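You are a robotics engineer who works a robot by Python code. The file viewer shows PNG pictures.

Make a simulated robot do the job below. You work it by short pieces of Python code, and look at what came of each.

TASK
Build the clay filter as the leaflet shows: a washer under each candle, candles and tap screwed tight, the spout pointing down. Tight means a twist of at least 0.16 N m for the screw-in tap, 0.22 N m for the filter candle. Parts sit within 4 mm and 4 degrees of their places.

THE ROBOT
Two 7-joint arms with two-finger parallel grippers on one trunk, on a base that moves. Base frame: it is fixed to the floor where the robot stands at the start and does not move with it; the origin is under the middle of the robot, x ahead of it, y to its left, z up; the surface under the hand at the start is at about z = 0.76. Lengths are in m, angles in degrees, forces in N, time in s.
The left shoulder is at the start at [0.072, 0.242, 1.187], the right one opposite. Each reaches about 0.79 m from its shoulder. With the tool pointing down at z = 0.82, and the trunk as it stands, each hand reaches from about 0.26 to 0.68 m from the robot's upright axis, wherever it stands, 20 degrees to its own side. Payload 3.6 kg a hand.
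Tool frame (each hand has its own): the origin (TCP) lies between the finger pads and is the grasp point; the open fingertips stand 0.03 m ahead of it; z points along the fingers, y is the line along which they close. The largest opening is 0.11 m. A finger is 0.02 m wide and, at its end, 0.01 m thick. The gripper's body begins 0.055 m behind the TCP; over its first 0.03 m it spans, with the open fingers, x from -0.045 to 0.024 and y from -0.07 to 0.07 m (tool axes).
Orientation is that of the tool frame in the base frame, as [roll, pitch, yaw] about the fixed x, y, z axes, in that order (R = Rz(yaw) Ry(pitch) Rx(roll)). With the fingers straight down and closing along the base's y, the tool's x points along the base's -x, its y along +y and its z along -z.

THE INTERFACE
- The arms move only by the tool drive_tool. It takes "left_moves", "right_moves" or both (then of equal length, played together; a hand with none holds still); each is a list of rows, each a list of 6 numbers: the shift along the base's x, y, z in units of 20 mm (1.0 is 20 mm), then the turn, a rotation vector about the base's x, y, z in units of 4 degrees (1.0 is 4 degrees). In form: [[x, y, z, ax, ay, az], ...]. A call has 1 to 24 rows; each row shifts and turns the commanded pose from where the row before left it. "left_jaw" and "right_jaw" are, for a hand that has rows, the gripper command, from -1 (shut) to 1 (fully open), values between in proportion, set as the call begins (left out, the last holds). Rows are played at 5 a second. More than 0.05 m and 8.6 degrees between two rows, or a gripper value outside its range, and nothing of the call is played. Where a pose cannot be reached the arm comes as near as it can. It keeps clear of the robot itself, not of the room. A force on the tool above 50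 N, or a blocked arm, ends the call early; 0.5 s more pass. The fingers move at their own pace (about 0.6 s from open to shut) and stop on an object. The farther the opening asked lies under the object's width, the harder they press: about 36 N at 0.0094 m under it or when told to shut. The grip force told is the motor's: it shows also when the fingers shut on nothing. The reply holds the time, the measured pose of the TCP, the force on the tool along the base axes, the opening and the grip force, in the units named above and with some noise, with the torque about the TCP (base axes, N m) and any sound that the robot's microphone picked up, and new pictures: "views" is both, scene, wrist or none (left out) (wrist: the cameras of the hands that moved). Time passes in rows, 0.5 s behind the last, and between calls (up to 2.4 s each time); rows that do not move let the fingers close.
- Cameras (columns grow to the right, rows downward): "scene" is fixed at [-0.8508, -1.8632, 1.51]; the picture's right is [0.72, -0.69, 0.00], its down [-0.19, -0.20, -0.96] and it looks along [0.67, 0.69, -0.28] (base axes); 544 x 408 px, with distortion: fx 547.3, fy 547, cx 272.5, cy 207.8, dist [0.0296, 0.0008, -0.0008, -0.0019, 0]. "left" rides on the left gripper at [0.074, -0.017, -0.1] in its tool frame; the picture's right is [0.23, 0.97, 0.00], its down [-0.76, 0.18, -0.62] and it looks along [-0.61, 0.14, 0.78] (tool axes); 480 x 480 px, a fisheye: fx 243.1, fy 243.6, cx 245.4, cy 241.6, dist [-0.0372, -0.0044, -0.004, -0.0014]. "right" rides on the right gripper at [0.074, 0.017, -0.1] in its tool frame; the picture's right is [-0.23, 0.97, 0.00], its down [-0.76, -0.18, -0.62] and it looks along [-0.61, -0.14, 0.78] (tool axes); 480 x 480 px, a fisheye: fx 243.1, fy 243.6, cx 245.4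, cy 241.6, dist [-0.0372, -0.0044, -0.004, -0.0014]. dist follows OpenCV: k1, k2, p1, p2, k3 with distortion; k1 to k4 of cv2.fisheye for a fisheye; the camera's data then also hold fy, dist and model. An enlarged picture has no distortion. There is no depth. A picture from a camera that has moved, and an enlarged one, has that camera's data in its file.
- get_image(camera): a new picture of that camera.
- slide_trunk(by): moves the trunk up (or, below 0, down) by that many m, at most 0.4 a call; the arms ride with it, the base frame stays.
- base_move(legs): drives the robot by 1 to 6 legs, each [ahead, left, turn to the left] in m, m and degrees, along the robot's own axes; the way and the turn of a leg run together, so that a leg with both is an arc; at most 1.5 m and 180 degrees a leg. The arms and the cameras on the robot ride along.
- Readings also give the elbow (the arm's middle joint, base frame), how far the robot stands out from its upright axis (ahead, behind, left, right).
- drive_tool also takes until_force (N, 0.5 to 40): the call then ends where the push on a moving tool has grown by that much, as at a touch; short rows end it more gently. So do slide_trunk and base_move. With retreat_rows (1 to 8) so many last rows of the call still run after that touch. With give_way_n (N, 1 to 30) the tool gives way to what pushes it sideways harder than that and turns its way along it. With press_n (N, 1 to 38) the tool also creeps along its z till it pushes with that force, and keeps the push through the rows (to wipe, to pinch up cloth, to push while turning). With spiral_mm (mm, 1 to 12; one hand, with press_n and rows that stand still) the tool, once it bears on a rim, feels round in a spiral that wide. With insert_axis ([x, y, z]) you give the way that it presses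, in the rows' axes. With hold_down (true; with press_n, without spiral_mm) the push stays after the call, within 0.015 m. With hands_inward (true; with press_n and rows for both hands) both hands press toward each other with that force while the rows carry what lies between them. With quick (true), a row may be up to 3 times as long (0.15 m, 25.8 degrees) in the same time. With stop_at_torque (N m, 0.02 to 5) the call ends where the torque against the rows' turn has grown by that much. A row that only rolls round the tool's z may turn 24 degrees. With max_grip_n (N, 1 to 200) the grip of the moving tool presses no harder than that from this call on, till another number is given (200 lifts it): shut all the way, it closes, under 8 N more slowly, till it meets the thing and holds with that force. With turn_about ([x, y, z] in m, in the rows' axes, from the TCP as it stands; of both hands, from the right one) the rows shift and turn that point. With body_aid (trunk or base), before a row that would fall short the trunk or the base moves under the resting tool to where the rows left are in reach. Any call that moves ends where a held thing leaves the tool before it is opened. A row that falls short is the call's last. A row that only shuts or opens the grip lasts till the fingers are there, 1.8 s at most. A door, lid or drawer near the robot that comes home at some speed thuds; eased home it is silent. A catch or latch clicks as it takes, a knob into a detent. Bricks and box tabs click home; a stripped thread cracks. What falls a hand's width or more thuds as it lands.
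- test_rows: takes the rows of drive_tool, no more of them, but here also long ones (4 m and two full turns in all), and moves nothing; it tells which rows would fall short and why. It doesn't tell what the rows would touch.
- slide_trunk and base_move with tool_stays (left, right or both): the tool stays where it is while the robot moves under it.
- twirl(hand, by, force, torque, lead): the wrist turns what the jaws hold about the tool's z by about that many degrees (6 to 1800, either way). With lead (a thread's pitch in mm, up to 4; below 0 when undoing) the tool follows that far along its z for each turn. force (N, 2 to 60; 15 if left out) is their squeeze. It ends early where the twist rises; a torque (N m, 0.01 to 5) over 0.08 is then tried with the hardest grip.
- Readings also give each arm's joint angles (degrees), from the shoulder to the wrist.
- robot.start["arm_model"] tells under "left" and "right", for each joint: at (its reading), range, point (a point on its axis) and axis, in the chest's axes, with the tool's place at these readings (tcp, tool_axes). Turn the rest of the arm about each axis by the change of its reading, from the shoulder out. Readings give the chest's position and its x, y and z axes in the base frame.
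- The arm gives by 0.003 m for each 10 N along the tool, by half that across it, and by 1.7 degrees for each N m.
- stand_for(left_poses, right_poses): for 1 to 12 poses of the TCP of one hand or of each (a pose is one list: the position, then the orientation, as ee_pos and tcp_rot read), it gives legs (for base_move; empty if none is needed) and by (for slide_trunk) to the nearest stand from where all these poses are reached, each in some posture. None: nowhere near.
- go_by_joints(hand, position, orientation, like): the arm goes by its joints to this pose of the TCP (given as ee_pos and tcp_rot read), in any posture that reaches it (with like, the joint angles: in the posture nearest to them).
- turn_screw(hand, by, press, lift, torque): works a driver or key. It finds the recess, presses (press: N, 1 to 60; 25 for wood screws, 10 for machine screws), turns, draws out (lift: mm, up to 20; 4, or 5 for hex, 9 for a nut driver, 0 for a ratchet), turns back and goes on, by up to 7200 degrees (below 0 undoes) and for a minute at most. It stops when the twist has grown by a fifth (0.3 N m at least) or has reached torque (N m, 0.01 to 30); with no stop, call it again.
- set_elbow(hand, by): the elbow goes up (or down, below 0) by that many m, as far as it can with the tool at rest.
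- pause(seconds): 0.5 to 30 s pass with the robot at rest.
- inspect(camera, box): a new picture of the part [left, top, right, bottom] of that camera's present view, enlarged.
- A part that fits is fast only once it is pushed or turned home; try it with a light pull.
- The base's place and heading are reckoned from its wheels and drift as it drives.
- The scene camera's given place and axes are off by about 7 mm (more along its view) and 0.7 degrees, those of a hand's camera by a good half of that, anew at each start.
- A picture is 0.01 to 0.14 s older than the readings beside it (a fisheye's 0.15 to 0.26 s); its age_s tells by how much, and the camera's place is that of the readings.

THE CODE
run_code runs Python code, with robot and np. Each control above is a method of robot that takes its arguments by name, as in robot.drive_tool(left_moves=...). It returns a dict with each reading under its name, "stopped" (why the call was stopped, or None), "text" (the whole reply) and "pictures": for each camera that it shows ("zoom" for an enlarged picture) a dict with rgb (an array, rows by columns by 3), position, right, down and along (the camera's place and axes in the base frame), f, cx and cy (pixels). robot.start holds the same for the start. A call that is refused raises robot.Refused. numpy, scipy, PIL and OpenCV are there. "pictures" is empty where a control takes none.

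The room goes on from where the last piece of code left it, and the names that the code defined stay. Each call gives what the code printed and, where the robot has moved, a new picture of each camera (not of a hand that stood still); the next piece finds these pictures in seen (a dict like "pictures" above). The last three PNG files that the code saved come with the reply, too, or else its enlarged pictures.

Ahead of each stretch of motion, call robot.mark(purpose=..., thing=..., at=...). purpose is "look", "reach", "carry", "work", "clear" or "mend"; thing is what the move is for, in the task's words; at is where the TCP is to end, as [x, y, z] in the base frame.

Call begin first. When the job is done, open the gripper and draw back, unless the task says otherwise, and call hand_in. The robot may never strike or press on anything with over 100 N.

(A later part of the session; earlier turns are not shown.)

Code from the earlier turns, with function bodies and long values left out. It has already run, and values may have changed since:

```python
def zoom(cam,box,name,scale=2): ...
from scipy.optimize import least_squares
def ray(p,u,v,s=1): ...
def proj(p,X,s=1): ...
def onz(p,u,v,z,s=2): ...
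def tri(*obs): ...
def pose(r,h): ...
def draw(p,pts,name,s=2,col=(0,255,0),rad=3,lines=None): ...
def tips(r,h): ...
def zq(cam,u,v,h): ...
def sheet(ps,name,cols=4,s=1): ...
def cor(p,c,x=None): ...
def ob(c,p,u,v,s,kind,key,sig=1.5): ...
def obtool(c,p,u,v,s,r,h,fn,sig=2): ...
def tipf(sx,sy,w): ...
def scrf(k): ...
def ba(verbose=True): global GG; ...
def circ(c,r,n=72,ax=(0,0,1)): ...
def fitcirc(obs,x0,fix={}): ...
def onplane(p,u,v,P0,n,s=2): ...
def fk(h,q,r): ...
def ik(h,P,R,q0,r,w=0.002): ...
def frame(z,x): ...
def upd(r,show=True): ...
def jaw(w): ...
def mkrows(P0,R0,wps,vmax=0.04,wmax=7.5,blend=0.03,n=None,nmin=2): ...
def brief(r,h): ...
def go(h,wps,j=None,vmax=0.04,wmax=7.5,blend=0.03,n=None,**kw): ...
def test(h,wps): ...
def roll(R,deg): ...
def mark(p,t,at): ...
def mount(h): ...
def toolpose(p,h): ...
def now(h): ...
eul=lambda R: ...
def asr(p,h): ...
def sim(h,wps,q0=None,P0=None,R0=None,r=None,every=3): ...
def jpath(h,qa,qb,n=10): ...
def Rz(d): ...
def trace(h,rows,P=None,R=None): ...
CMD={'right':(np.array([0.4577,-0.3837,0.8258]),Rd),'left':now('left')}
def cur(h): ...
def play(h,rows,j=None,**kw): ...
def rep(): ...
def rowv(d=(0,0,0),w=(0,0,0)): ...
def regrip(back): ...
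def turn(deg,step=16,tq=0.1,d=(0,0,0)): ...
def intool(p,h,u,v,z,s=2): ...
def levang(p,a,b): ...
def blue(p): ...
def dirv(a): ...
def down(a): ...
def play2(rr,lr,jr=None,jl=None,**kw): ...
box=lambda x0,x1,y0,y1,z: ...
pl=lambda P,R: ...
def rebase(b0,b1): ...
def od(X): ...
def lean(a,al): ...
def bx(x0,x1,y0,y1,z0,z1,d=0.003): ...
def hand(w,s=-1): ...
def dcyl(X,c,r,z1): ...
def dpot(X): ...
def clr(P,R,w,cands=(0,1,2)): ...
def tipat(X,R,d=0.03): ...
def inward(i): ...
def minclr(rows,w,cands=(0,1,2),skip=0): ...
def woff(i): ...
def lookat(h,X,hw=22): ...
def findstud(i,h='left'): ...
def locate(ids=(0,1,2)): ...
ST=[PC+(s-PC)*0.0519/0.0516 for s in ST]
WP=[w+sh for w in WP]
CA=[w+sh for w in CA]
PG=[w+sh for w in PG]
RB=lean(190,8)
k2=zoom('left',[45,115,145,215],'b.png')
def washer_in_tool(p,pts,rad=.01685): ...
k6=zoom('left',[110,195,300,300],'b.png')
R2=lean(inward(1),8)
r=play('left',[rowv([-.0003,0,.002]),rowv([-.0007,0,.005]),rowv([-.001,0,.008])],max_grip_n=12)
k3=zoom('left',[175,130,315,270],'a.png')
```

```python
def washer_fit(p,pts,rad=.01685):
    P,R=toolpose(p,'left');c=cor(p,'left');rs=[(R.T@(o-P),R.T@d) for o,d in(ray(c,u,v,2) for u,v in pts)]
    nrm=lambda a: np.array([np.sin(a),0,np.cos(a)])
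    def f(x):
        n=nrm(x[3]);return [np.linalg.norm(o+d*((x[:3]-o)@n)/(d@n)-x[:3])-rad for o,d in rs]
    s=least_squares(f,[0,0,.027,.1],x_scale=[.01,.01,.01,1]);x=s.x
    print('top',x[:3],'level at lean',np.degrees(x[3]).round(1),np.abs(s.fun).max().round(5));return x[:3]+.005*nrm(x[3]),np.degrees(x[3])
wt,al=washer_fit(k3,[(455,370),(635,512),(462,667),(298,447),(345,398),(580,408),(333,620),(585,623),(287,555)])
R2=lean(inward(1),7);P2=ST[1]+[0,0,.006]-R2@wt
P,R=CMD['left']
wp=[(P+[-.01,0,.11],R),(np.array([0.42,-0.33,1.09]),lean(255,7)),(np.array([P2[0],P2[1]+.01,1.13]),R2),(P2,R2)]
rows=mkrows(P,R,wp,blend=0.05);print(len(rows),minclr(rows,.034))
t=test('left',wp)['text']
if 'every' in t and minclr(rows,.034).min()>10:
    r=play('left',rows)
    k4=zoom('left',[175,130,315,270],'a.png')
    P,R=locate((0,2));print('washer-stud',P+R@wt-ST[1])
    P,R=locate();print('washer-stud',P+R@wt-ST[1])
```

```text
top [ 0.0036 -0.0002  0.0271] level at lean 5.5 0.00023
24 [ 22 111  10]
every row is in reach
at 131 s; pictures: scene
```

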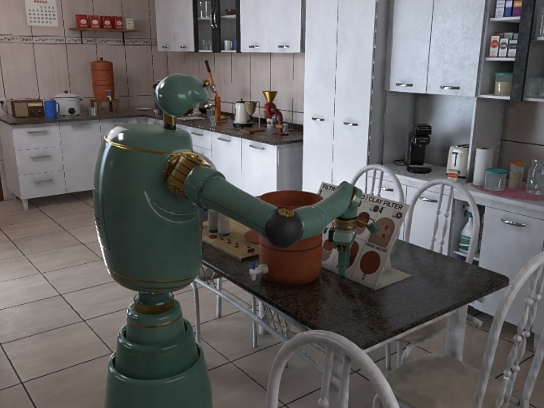

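```python
print([min(v[2] for v in clr(P_,R_,.034).values()) for P_,R_ in trace('left',rows)])
r=play('left',rows)
k4=zoom('left',[175,130,315,270],'a.png')
P,R=locate((0,2));print('washer-stud',P+R@wt-ST[1])
P,R=locate();print('washer-stud',P+R@wt-ST[1])
```

```text
[404, 404, 403, 392, 366, 325, 285, 246, 212, 183, 161, 147, 139, 136, 108, 77, 54, 52, 51, 36, 25, 27, 19, 10]
t 136.8 stop None P [0.4074, -0.5798, 0.9831] [180.0, 7.0, -66.0] F [0.4, 0.3, 0.1] T [-0.01, -0.03, 0.03] w 0.0306 11.2 q [90.4, 9.6, -82.6, 93.6, -139.0, 127.8, -8.5] el [0.4487, -0.316, 1.1434] {"left joints allow a turn about the tool's z of": [170.0, -190.0]}
   now [ 0.4072 -0.5814  0.9841] err [-0.0022  0.0001  0.0007] [ 0.01  0.04 -0.01]
shift [ 0.0014 -0.0004  0.0017] res [(0, 0.0001, 1.6), (2, 0.0001, 1.41)] true-CMD [-0.0007 -0.0003  0.0024]
washer-stud [-0.0008 -0.0003  0.0084]
shift [ 0.0014 -0.0004  0.0016] res [(0, 0.0002, 1.61), (1, 0.0, 0.67), (2, 0.0001, 1.41)] true-CMD [-0.0007 -0.0003  0.0023]
washer-stud [-0.0008 -0.0003  0.0083]
at 137 s; pictures: scene, left, a.png, c.png
```

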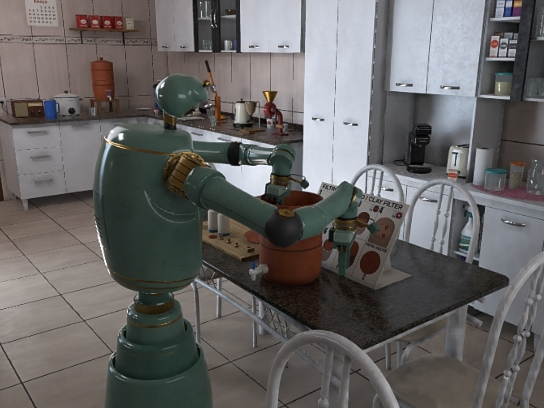

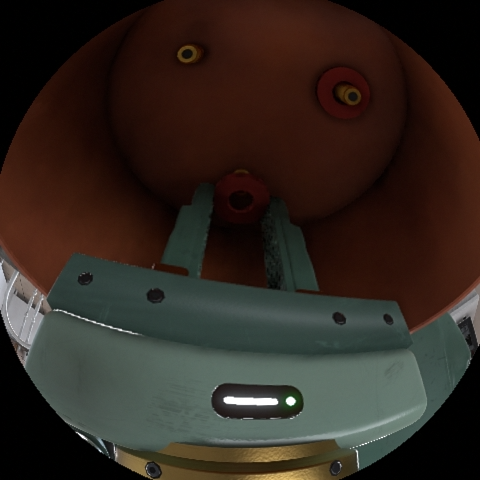

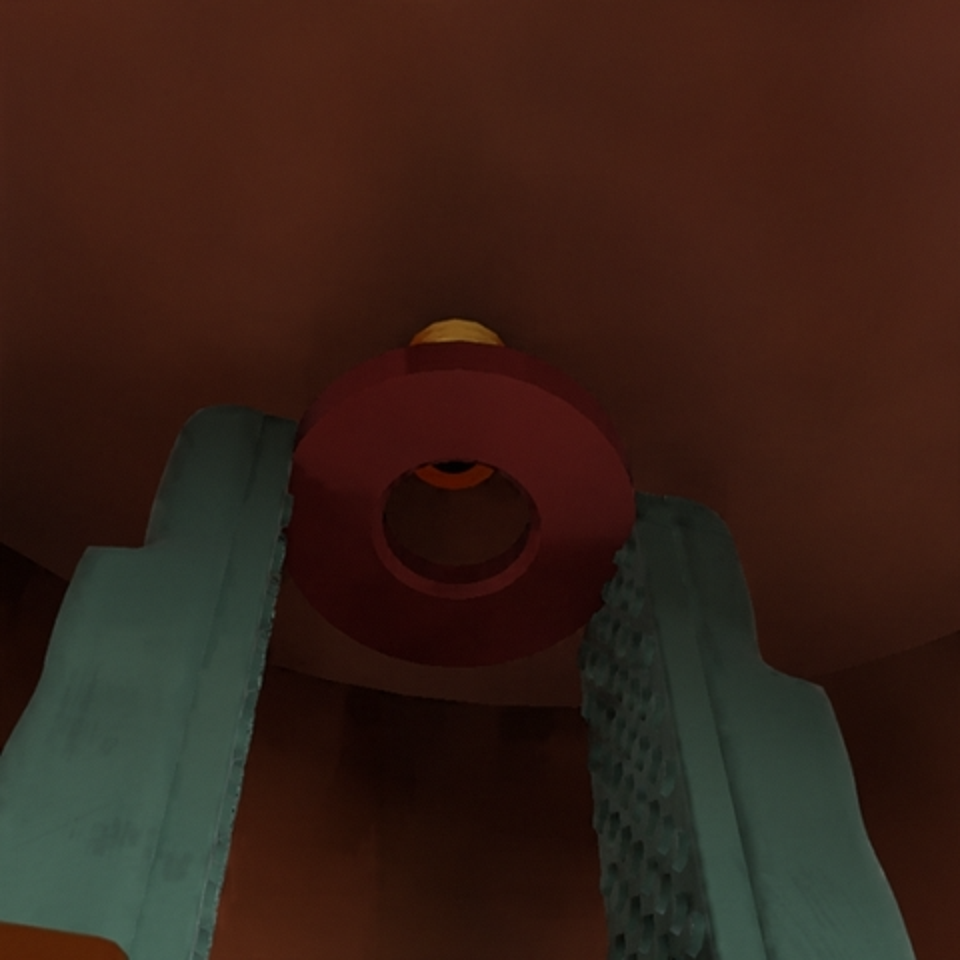

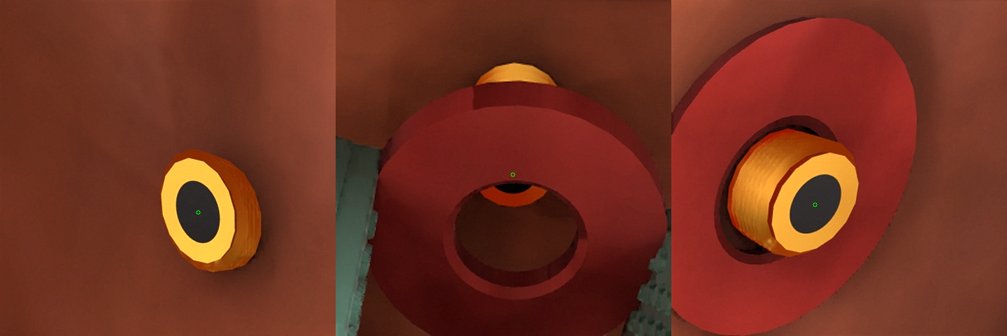

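```python
r=play('left',[rowv([.0008,.0003,-.003])]+[rowv([0,0,-.0025])]*7,until_force=3)
P,R=locate();d=P+R@wt-ST[1];print('washer-stud',d)
k5=zoom('left',[195,160,285,250],'a.png')
```

```text
t 138.5 stop stopped in row 6 (left hand): the force on the tool changed by as much as was asked; the commanded pose now lies on the row's line, as far along as the tool got P [0.4105, -0.58, 0.9721] [180.0, 7.1, -66.0] F [-0.4, -0.2, -0.2] T [-0.02, -0.02, 0.0] w 0.0306 11.4 q [89.2, 9.8, -83.3, 93.3, -139.4, 126.5, -8.2] el [0.4505, -0.3119, 1.1372] {"left joints allow a turn about the tool's z of": [180.0, -190.0], 'stopped in row 6 (left hand)': "the force on the tool changed by as much as was asked; the commanded pose now lies on the row's line, as far along as the tool got"}
   now [ 0.4088 -0.579   0.9718] err [-0.0014  0.0022  0.009 ] [ 0.1   0.11 -0.01]
   (command reset)
shift [ 0.0016 -0.002   0.0023] res [(0, 0.0002, 1.65), (1, 0.0001, 1.61), (2, 0.0001, 1.36)] true-CMD [ 0.0016 -0.002   0.0023]
washer-stud [ 0.001   0.0006 -0.0032]
at 139 s; pictures: scene, left, c.png, a.png
```

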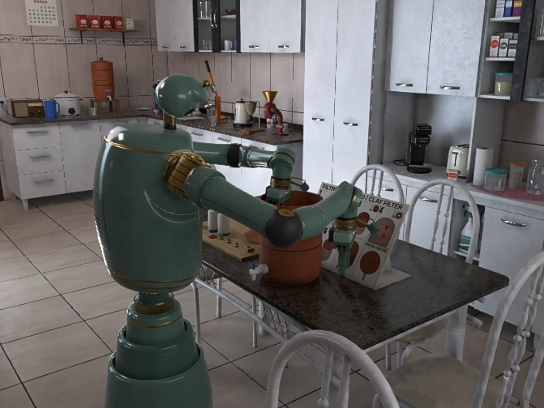

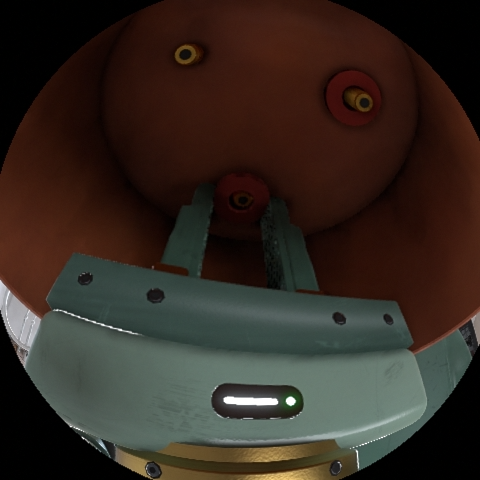

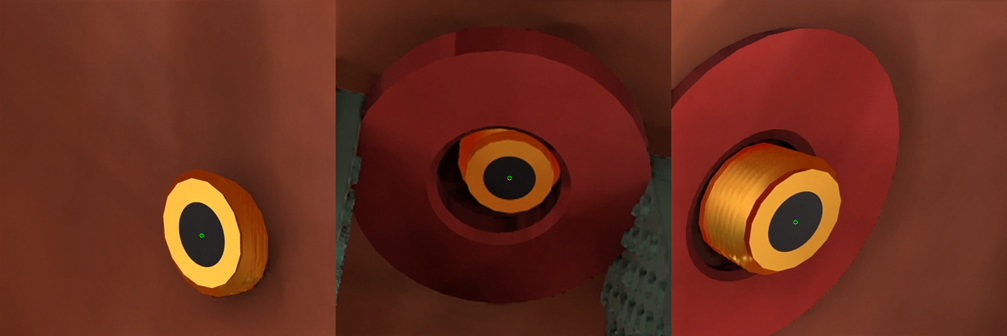

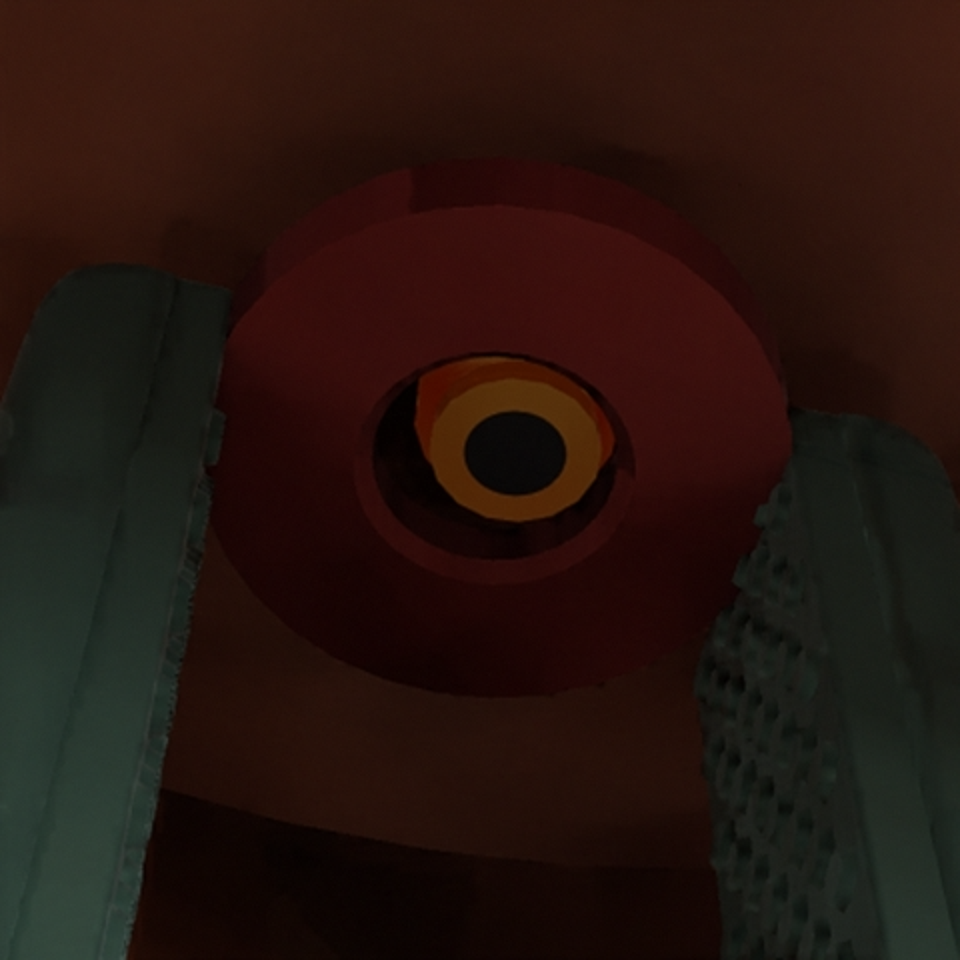

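```python
CMD['left']=(np.array([0.4100,-0.5808,0.9718]),R2)
r=play('left',[rowv([-.0008,-.0004,-.001])]+[rowv([0,0,-.0026])]*3,until_force=5)
P,R=locate();d=P+R@wt-ST[1];print('washer-stud',d)
if d[2]<-0.008:
    mark('clear','washer',[0.41,-0.58,1.12])
    r=play('left',[rowv()],j=jaw(0.046))
k5=zoom('left',[195,160,285,250],'a.png')
```

```text
t 139.7 stop None P [0.4102, -0.5821, 0.9632] [180.0, 7.1, -66.0] F [0.3, 0.7, -0.2] T [-0.01, 0.02, 0.02] w 0.0306 11.0 q [88.3, 9.5, -83.7, 92.8, -139.9, 125.6, -7.9] el [0.4503, -0.3148, 1.1325] {"left joints allow a turn about the tool's z of": [180.0, -190.0]}
   now [ 0.4094 -0.5826  0.9622] err [ 0.0002 -0.0014 -0.0008] [ 0.05  0.08 -0.01]
shift [0.0003 0.0007 0.005 ] res [(0, 0.0003, 1.7), (1, 0.0002, 1.68), (2, 0.0001, 1.4)] true-CMD [ 0.0005 -0.0007  0.0043]
washer-stud [ 0.0003 -0.0004 -0.0101]
t 140.3 stop None P [0.4098, -0.5817, 0.9637] [180.0, 7.1, -66.0] F [0.2, 0.0, 0.1] T [0.02, 0.0, 0.03] w 0.0458 0.1 q [88.3, 9.6, -83.7, 93.0, -139.8, 125.6, -7.9] el [0.4503, -0.3148, 1.1325] {'left_mean force': [-0.14, -0.03, -0.32], 'right_mean force': [-0.32, 0.09, -0.3], "left joints allow a turn about the tool's z of": [180.0, -190.0]}
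   now [ 0.408  -0.5822  0.9638] err [-0.0012 -0.001   0.0008] [0.11 0.09 0.03]
at 140 s; pictures: scene, left, c.png, a.png
```

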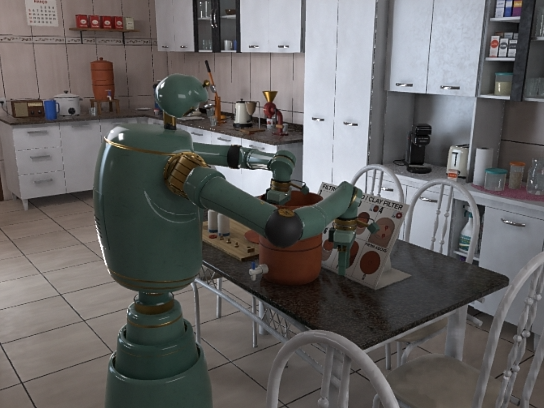

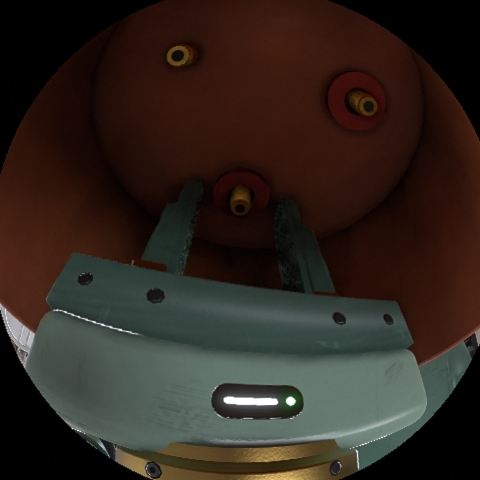

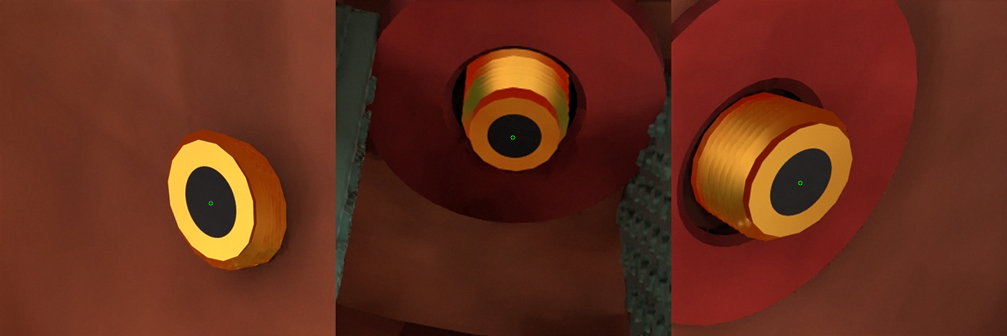

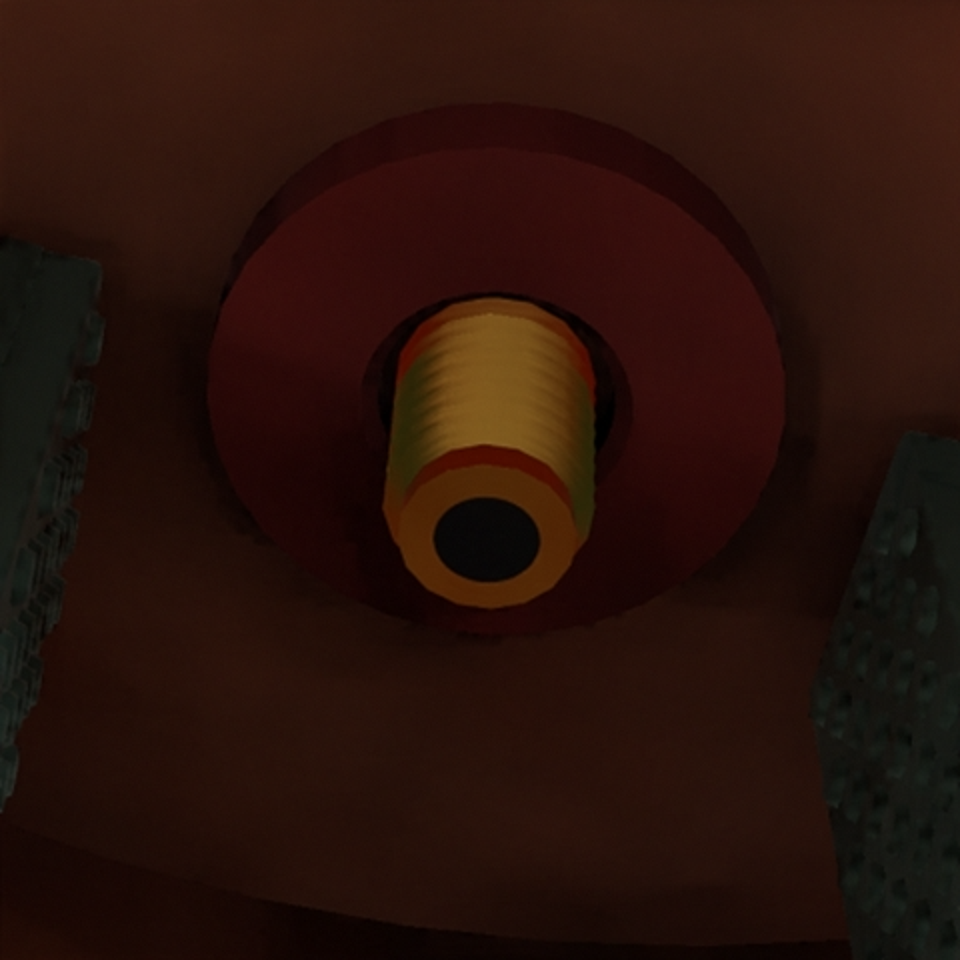

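```python
c=cor(k2,'left');print('wA',onz(c,709,553,.775),WP[2],'peg3',onz(c,266,539,.7902),PG[2])
print('candle0',fitcirc([('left',k2,2,[(570,712),(655,684),(760,712),(830,770),(858,835)])],[*CA[0],.025],{2:.770,3:.025}),CA[0])
WP[2]=np.array([0.4563,-0.1548,.775]);CA[0]=CA[0]+[0.0012,-.0003,0]
RA=lean(165,13.5);PA=tipat([*WP[2][:2],0.7742],RA)
P,R=CMD['left']
wp=[(np.array([P[0]+.002,P[1]-.003,1.12]),R),(np.array([0.42,-0.38,1.09]),lean(235,9)),(PA+[-.015,0,.14],RA),(PA+[-.005,0,.025],RA)]
rows=mkrows(P,R,wp,wmax=8.2,blend=0.05);print(len(rows),minclr(rows,.045),clr(PA,RA,.045))
t=test('left',wp+[(PA,RA)])['text']
if 'every' in t and minclr(rows,.045).min()>7:
    mark('reach','washer',PA)
    r=play('left',rows)
    k1=zoom('left',[155,120,315,280],'a.png');draw(cor(k1,'left'),[PG[2]],'a.png',lines=[circ(WP[2],.01685),circ([*CA[0][:2],.770],.025)])
```

```text
wA [ 0.4566 -0.1549  0.775 ] [ 0.4554 -0.1548  0.7759] peg3 [ 0.4672 -0.1994  0.7902] [ 0.4664 -0.1988  0.7899]
candle0 (array([ 0.5109, -0.1594,  0.77  ,  0.025 ]), 0.0009) [ 0.5084 -0.1603  0.8642]
25 [25 18  9] {'f': [21, 5, 331], 'body': [10, 74, 311], 'bump': [7, 76, 343], 'cam': [114, 133, 357]}
left hand would fall short: row 3 (row 3: joint 4 at its end (1 is at the shoulder); short by 0.12 m and 31.0 degrees; another posture of the arm reaches the last pose; with body_aid the robot looks for a place from which the rows are in reach)
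at 140 s; pictures: scene
```

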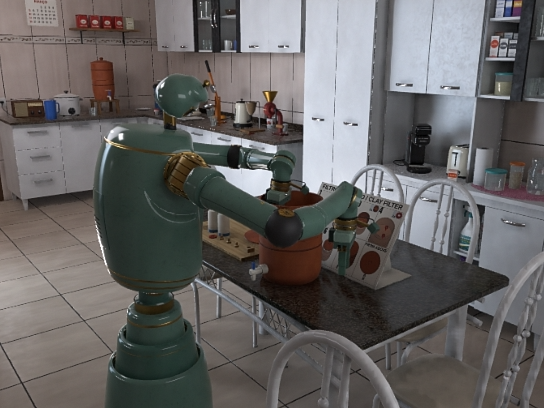

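```python
P,R=CMD['left']
for a in (165,170):
  RA=lean(a,13.5);PA=tipat([*WP[2][:2],0.7742],RA)
  wp=[(np.array([P[0]+.002,P[1]-.003,1.12]),R),(np.array([0.47,-0.40,1.09]),lean(255,4)),(np.array([0.452,-0.165,0.935]),lean(185,8)),(PA+[-.005,0,.025],RA)]
  rows=mkrows(P,R,wp,wmax=8.2,blend=0.04);print(len(rows),minclr(rows,.045),clr(PA,RA,.045))
  R2=lean(inward(0),12);P2=tipat(ST[0]+[0,0,.008],R2)
  back=[(PA+[-.008,0,.11],lean(180,8)),(np.array([0.48,-0.38,1.09]),lean(180,6)),(np.array([P2[0],P2[1]+.01,1.13]),R2),(P2,R2)]
  t=test('left',wp+[(PA,RA)]+back)['text']
q=sim('left',wp+[(PA,RA)],every=2)
```

```text
23 [25 18  9] {'f': [21, 5, 331], 'body': [10, 74, 311], 'bump': [7, 76, 343], 'cam': [114, 133, 357]}
every row is in reach
23 [25 16  9] {'f': [23, 3, 331], 'body': [14, 73, 311], 'bump': [7, 76, 345], 'cam': [115, 130, 348]}
every row is in reach
0 [ 0.4094 -0.5815  0.9762] [  90.   10.  -83.   93. -139.  127.   -8.] 0.0 1.0 [ 0.4511 -0.316   1.14  ]
2 [ 0.4102 -0.5827  1.0422] [  98.    9.  -81.   92. -135.  132.  -11.] 0.0 5.0 [ 0.4533 -0.32    1.1847]
4 [ 0.4134 -0.5768  1.1116] [ 107.    9.  -79.   90. -130.  138.  -17.] 0.0 4.0 [ 0.4498 -0.3172  1.2346]
6 [ 0.434  -0.5127  1.1083] [ 108.   22.  -80.  101. -127.  135.  -31.] 0.0 7.0 [ 0.4602 -0.2494  1.2366]
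8 [ 0.4565 -0.4424  1.0969] [ 108.   36.  -83.  111. -126.  131.  -48.] 0.0 9.0 [ 0.4548 -0.1732  1.233 ]
10 [ 0.4684 -0.3808  1.0772] [ 108.   48.  -86.  118. -125.  126.  -66.] 0.0 8.0 [ 0.4353 -0.1088  1.2247]
12 [ 0.4647 -0.3304  1.0441] [ 107.   59.  -89.  126. -127.  120.  -80.] 0.0 8.0 [ 0.4086 -0.0581  1.2104]
14 [ 0.4609 -0.2806  1.0113] [ 105.   70.  -93.  132. -130.  114.  -97.] 0.0 9.0 [ 0.3707 -0.0117  1.1967]
16 [ 0.457  -0.2308  0.9784] [ 102.   82.  -98.  135. -133.  105. -116.] 0.0 9.0 [0.3227 0.0272 1.1847]
18 [ 0.4531 -0.1807  0.9442] [  98.   92. -101.  135. -134.   95. -135.] 0.0 10.0 [0.2709 0.0544 1.1782]
20 [ 0.4482 -0.1593  0.8817] [  92.   95. -110.  132. -140.   76. -140.] 0.0 11.0 [0.2543 0.0606 1.1744]
22 [ 0.4468 -0.1536  0.8163] [  85.   91. -118.  126. -147.   59. -135.] 0.0 5.0 [0.2727 0.0531 1.1659]
23 [ 0.4494 -0.1536  0.8034] [  84.   89. -119.  124. -148.   57. -132.] 0.0 2.0 [0.2816 0.049  1.1624]
at 140 s; pictures: scene
```

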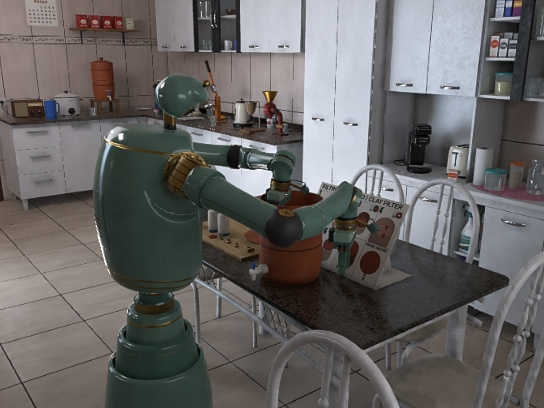

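```python
RA=lean(165,12.5);PA=tipat([*WP[2][:2],0.7742],RA)
wp=[(np.array([P[0]+.002,P[1]-.003,1.12]),R),(np.array([0.47,-0.40,1.09]),lean(255,4)),(np.array([0.452,-0.165,0.935]),lean(185,8)),(PA+[-.004,0,.022],RA)]
rows=mkrows(P,R,wp,wmax=8.2,blend=0.04);print(len(rows),minclr(rows,.045),clr(PA,RA,.046))
mark('reach','washer',PA)
r=play('left',rows)
k1=zoom('left',[135,120,295,280],'a.png');draw(cor(k1,'left'),[PG[2]],'a.png',lines=[circ(WP[2],.01685),circ([*CA[0][:2],.770],.025)])
```

```text
23 [21 15  9] {'f': [21, 4, 331], 'body': [9, 73, 311], 'bump': [5, 76, 343], 'cam': [113, 132, 356]}
t 145.3 stop None P [0.4474, -0.1519, 0.8232] [-179.6, 12.5, 165.1] F [-0.6, 0.2, 0.4] T [-0.02, -0.03, -0.01] w 0.0458 0.0 q [82.0, 92.0, -112.9, 126.1, -142.4, 58.9, -143.4] el [0.2659, 0.0534, 1.1678] {"left joints allow a turn about the tool's z of": [20.0, -310.0]}
   now [ 0.4463 -0.1517  0.823 ] err [ 0.0002  0.0014 -0.0025] [-0.21  0.17 -0.12]
at 145 s; pictures: scene, left, a.png
```

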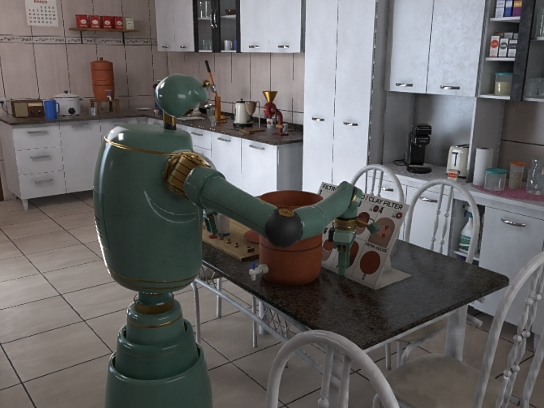

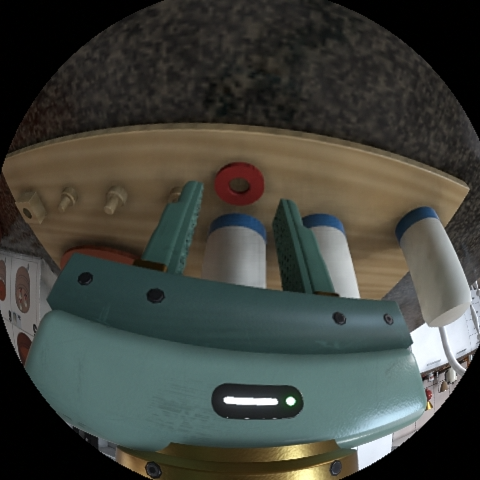

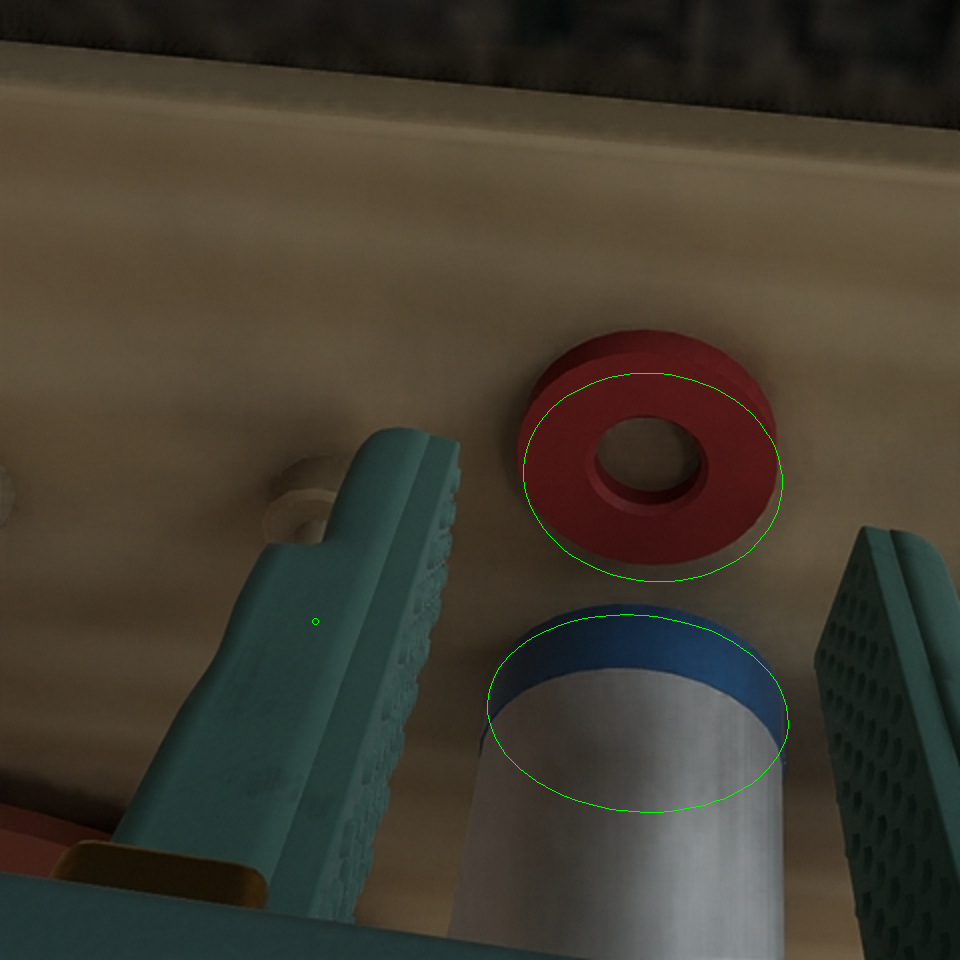

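```python
pts=[(517,455),(643,352),(778,465),(652,565),(555,385),(738,385),(558,530),(742,535)]
print(fitcirc([('left',k1,2,pts)],[*WP[2],.017],{3:.01685}))
f=fitcirc([('left',k1,2,pts)],[*WP[2],.017],{2:.775});print(f)
kc=zoom('left',[385,195,475,335],'b.png')
Pn,Rn=now('left');d=f[0][:3]-(Pn+Rn[:,2]*.03)-0.001*dirv(165);print(d)
rows=[rowv([d[0]/2,d[1]/2,-.0045])]*2+[rowv([0,0,-.0045]),rowv([0,0,-.0025])]+[rowv([0,0,-.0012])]*7
Pc=CMD['left'][0]+[d[0],d[1],0]
r=play('left',rows,until_force=2.5)
P,R=now('left');print('tip',P+R[:,2]*.03,np.array(r['left_ee_pos'])+R[:,2]*.03)
CMD['left']=(np.array([*((Pc+P+r['left_ee_pos'])/3)[:2],(P[2]+r['left_ee_pos'][2])/2]),RA)
k3=zoom('left',[175,130,315,270],'a.png')
```

```text
(array([ 0.4545, -0.1554,  0.7734,  0.0169]), 0.0003)
(array([ 0.4533, -0.1552,  0.775 ,  0.0166]), 0.0003)
[ 0.0019 -0.002  -0.0187]
t 148.1 stop stopped in row 11 (left hand): the force on the tool changed by as much as was asked; the commanded pose now lies on the row's line, as far along as the tool got P [0.4477, -0.1551, 0.8032] [-179.7, 12.5, 165.2] F [-0.5, 0.3, 0.1] T [0.02, 0.0, -0.01] w 0.0458 0.1 q [79.7, 89.2, -114.2, 123.9, -144.9, 55.8, -139.1] el [0.2774, 0.0529, 1.1637] {"left joints allow a turn about the tool's z of": [30.0, -310.0], 'stopped in row 11 (left hand)': "the force on the tool changed by as much as was asked; the commanded pose now lies on the row's line, as far along as the tool got"}
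   now [ 0.4473 -0.1561  0.8037] err [-0.0006 -0.0011  0.0026] [-0.15  0.09  0.04]
   (command reset)
tip [ 0.4535 -0.1579  0.7744] [ 0.4539 -0.1569  0.7739]
at 148 s; pictures: scene, left, b.png, a.png
```

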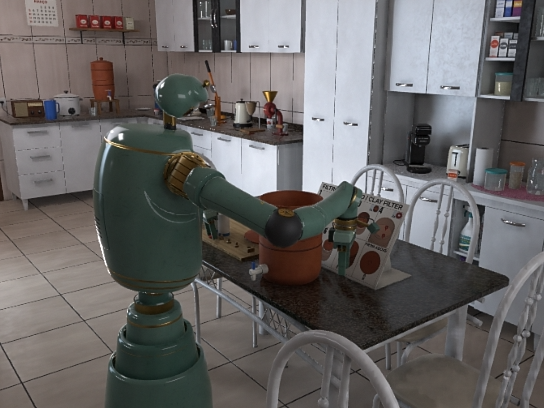

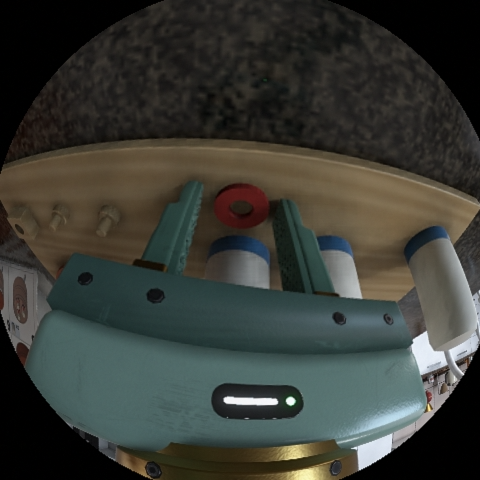

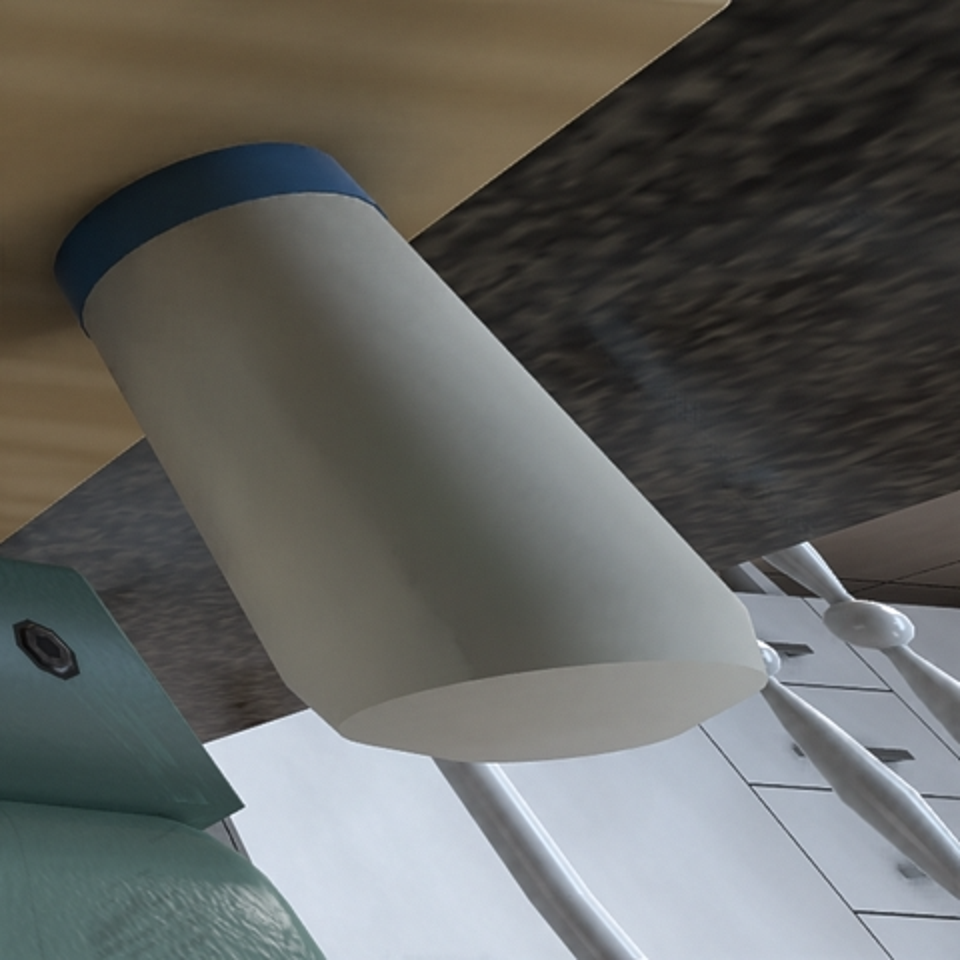

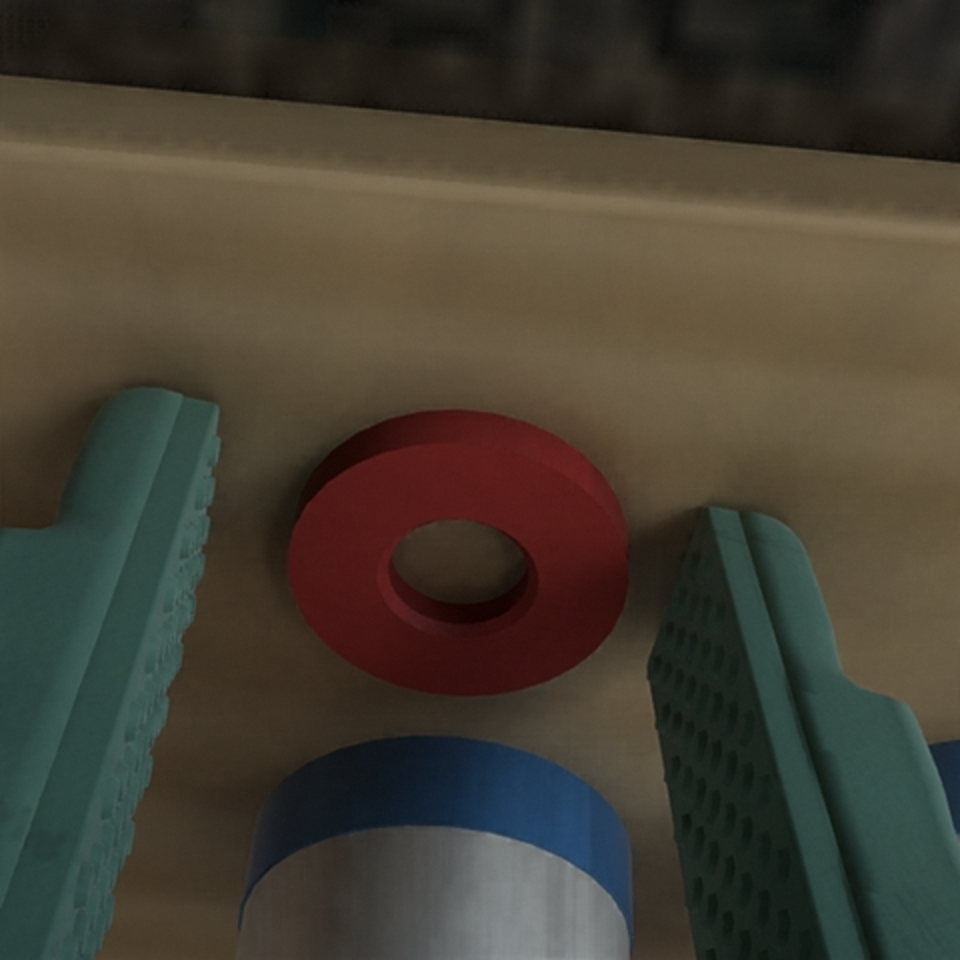

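```python
pts=[(288,565),(450,442),(629,572),(465,695),(335,480),(580,483),(342,655),(585,655)]
wt=washer_in_tool(k3,pts)
fc=fitcirc([('left',k3,2,[(257,822),(320,760),(440,736),(560,767),(625,835)])],[*CA[0],.025],{2:.7695,3:.025});print(fc,CA[0])
fc=fitcirc([('left',k3,2,[(244,905),(320,848),(435,825),(560,855),(630,925)])],[*CA[0],.025],{2:.7815,3:.0245});print(fc,CA[0])
P,R=now('left');print(clr(P,R,.046),clr(P-0.004*dirv(165),R,.046))
```

```text
(array([ 0.457 , -0.1574,  0.7753,  0.0169]), 0.0002) top in tool [-0.0033  0.0014  0.0299]
(array([ 0.5129, -0.1626,  0.7695,  0.025 ]), 0.0004) [ 0.5096 -0.1606  0.8642]
(array([ 0.5139, -0.1625,  0.7815,  0.0245]), 0.0005) [ 0.5096 -0.1606  0.8642]
{'f': [21, 5, 327], 'body': [12, 74, 308], 'bump': [7, 75, 339], 'cam': [115, 134, 353]} {'f': [18, 1, 327], 'body': [9, 73, 307], 'bump': [4, 75, 339], 'cam': [111, 131, 352]}
at 148 s; pictures: none, as the robot has not moved
```

```python
d=-0.0045*dirv(165)+0.0014*RA[:,1]
r=play('left',[rowv(d/2),rowv(d/2+[0,0,-.0003])])
r=play('left',[rowv()],j=-1,max_grip_n=13)
k3=zoom('left',[175,130,315,270],'b.png')
if 0.0295<r['left_grip_width']<0.0345:
    mark('carry','washer',[*ST[0][:2],.962])
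    r=play('left',[rowv([-.0005,0,.002]),rowv([-.0012,0,.005]),rowv([-.002,0,.008])])
k3=zoom('left',[175,130,315,270],'a.png')
```

```text
t 148.9 stop None P [0.4518, -0.1551, 0.8034] [-179.8, 12.5, 165.2] F [-0.3, -1.0, 1.3] T [0.03, 0.01, -0.01] w 0.0458 0.0 q [79.8, 88.7, -113.8, 123.1, -144.0, 55.7, -139.7] el [0.2802, 0.049, 1.1597] {"left joints allow a turn about the tool's z of": [30.0, -310.0]}
   now [ 0.4511 -0.1552  0.8032] err [-0.0012  0.0001  0.0001] [-0.25  0.13  0.04]
t 150.7 stop None P [0.4515, -0.1554, 0.8033] [-180.0, 12.5, 165.1] F [0.2, 0.3, 0.5] T [0.0, 0.01, 0.01] w 0.0312 10.7 q [79.8, 88.6, -113.7, 123.1, -144.2, 56.2, -139.7] el [0.2869, 0.0493, 1.1642] {'left_mean force': [-0.03, 0.12, 1.1], 'right_mean force': [0.1, 0.0, 0.03], "left joints allow a turn about the tool's z of": [30.0, -310.0]}
   now [ 0.4509 -0.1551  0.8036] err [-0.0014  0.0001  0.0004] [0.11 0.08 0.07]
t 151.7 stop None P [0.4485, -0.1541, 0.818] [-180.0, 12.5, 165.1] F [-0.1, -1.1, -0.6] T [0.01, 0.01, 0.02] w 0.0312 10.4 q [80.6, 91.1, -112.3, 125.9, -143.5, 58.7, -141.9] el [0.2749, 0.0544, 1.1666] {"left joints allow a turn about the tool's z of": [30.0, -310.0]}
   now [ 0.4455 -0.1538  0.8197] err [-0.0032  0.0014  0.0015] [-0.1   0.09 -0.  ]
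at 152 s; pictures: scene, left, b.png, a.png
```

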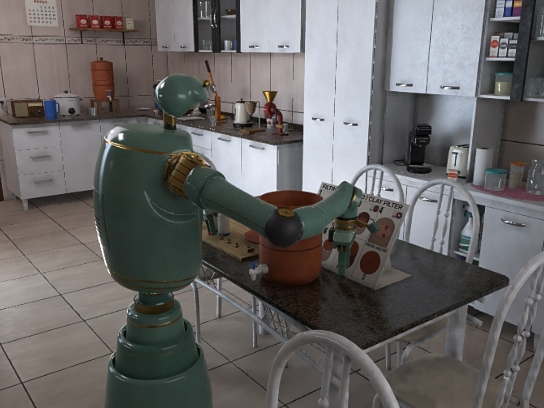

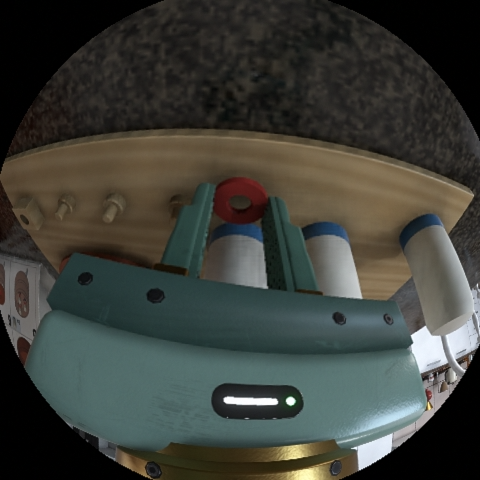

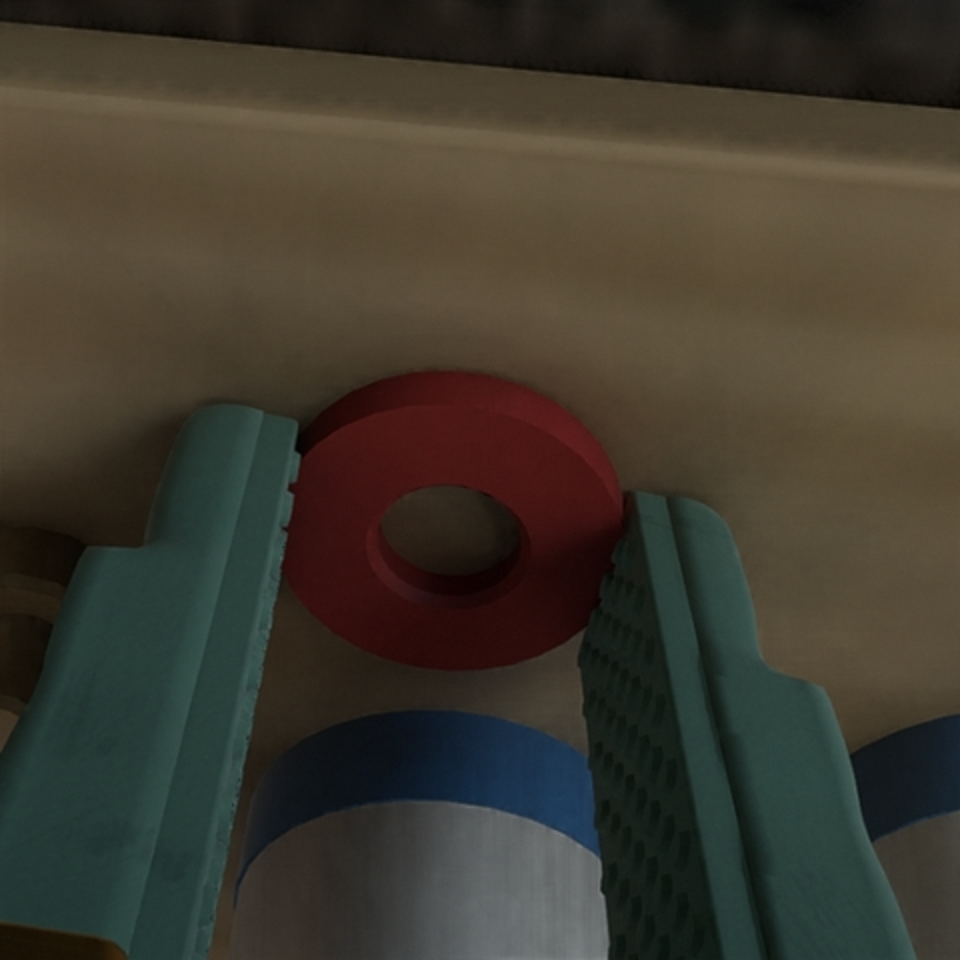

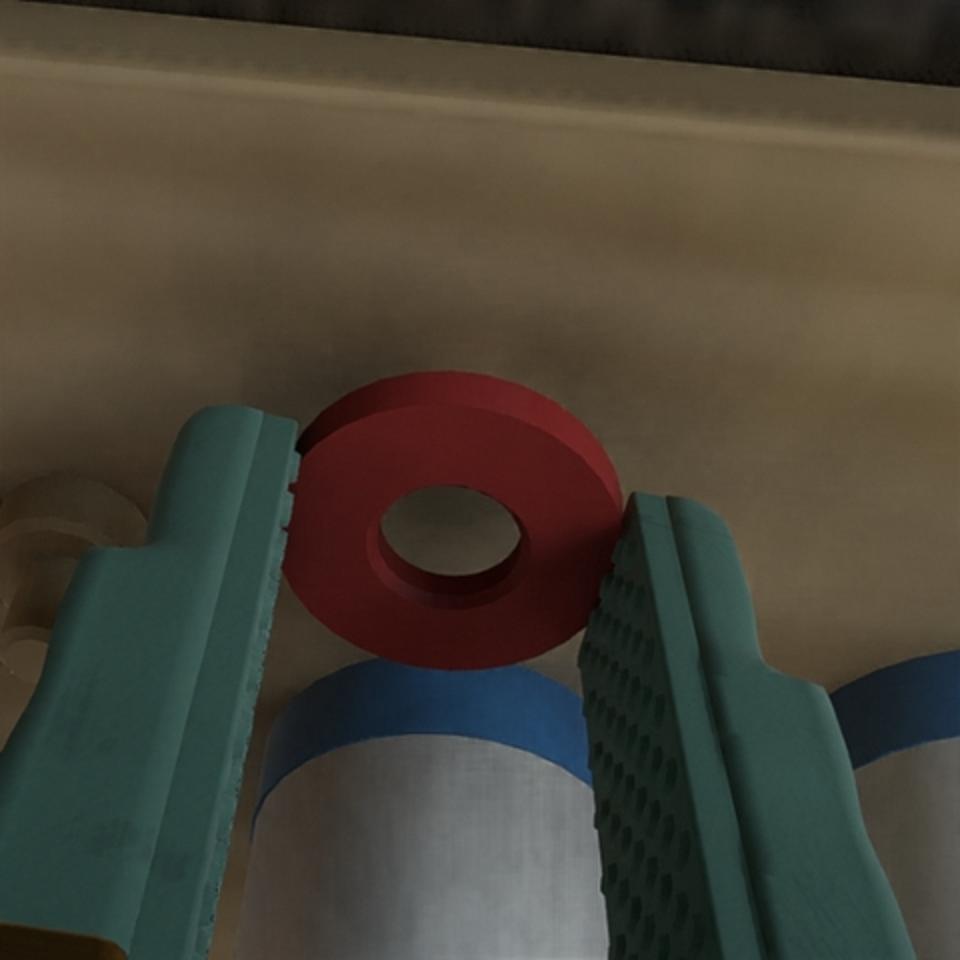

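```python
wt,al=washer_fit(k3,[(445,405),(622,525),(458,670),(305,467),(360,421),(570,445),(333,626),(580,630),(284,570)])
R2=lean(inward(0),12);P2=ST[0]+[0,0,.003]-R2@wt
P,R=CMD['left']
wp=[(np.array([0.445,-0.16,0.925]),lean(178,8)),(np.array([0.48,-0.38,1.09]),lean(180,6)),(np.array([P2[0],P2[1]+.01,1.13]),R2),(P2,R2)]
rows=mkrows(P,R,wp,blend=0.045);print(len(rows),minclr(rows,.034))
t=test('left',wp)['text']
if 'every' in t and minclr(rows,.034).min()>7:
    r=play('left',rows)
    k4=zoom('left',[175,130,315,270],'a.png')
    P,R=locate();print('washer-stud',P+R@wt-ST[0])
```

```text
top [-0.0002  0.      0.0301] level at lean 11.4 0.00032
22 [20 18 20]
every row is in reach
t 156.5 stop None P [0.4752, -0.6327, 0.9829] [-179.7, 11.7, 173.9] F [-0.5, 0.1, -0.2] T [0.01, 0.01, 0.02] w 0.0312 10.4 q [98.1, 5.4, -92.2, 83.6, -135.7, 106.7, -121.7] el [0.4456, -0.339, 1.1787] {"left joints allow a turn about the tool's z of": [60.0, -310.0]}
   now [ 0.4752 -0.6336  0.9833] err [-0.0005  0.0004  0.0009] [-0.11  0.31  0.21]
shift [-0.0013  0.0014  0.0039] res [(0, 0.0, 0.63), (1, 0.0003, 1.69), (2, 0.0002, 1.62)] true-CMD [-0.0018  0.0018  0.0048]
washer-stud [-0.002   0.0017  0.0078]
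at 157 s; pictures: scene, left, a.png, c.png
```

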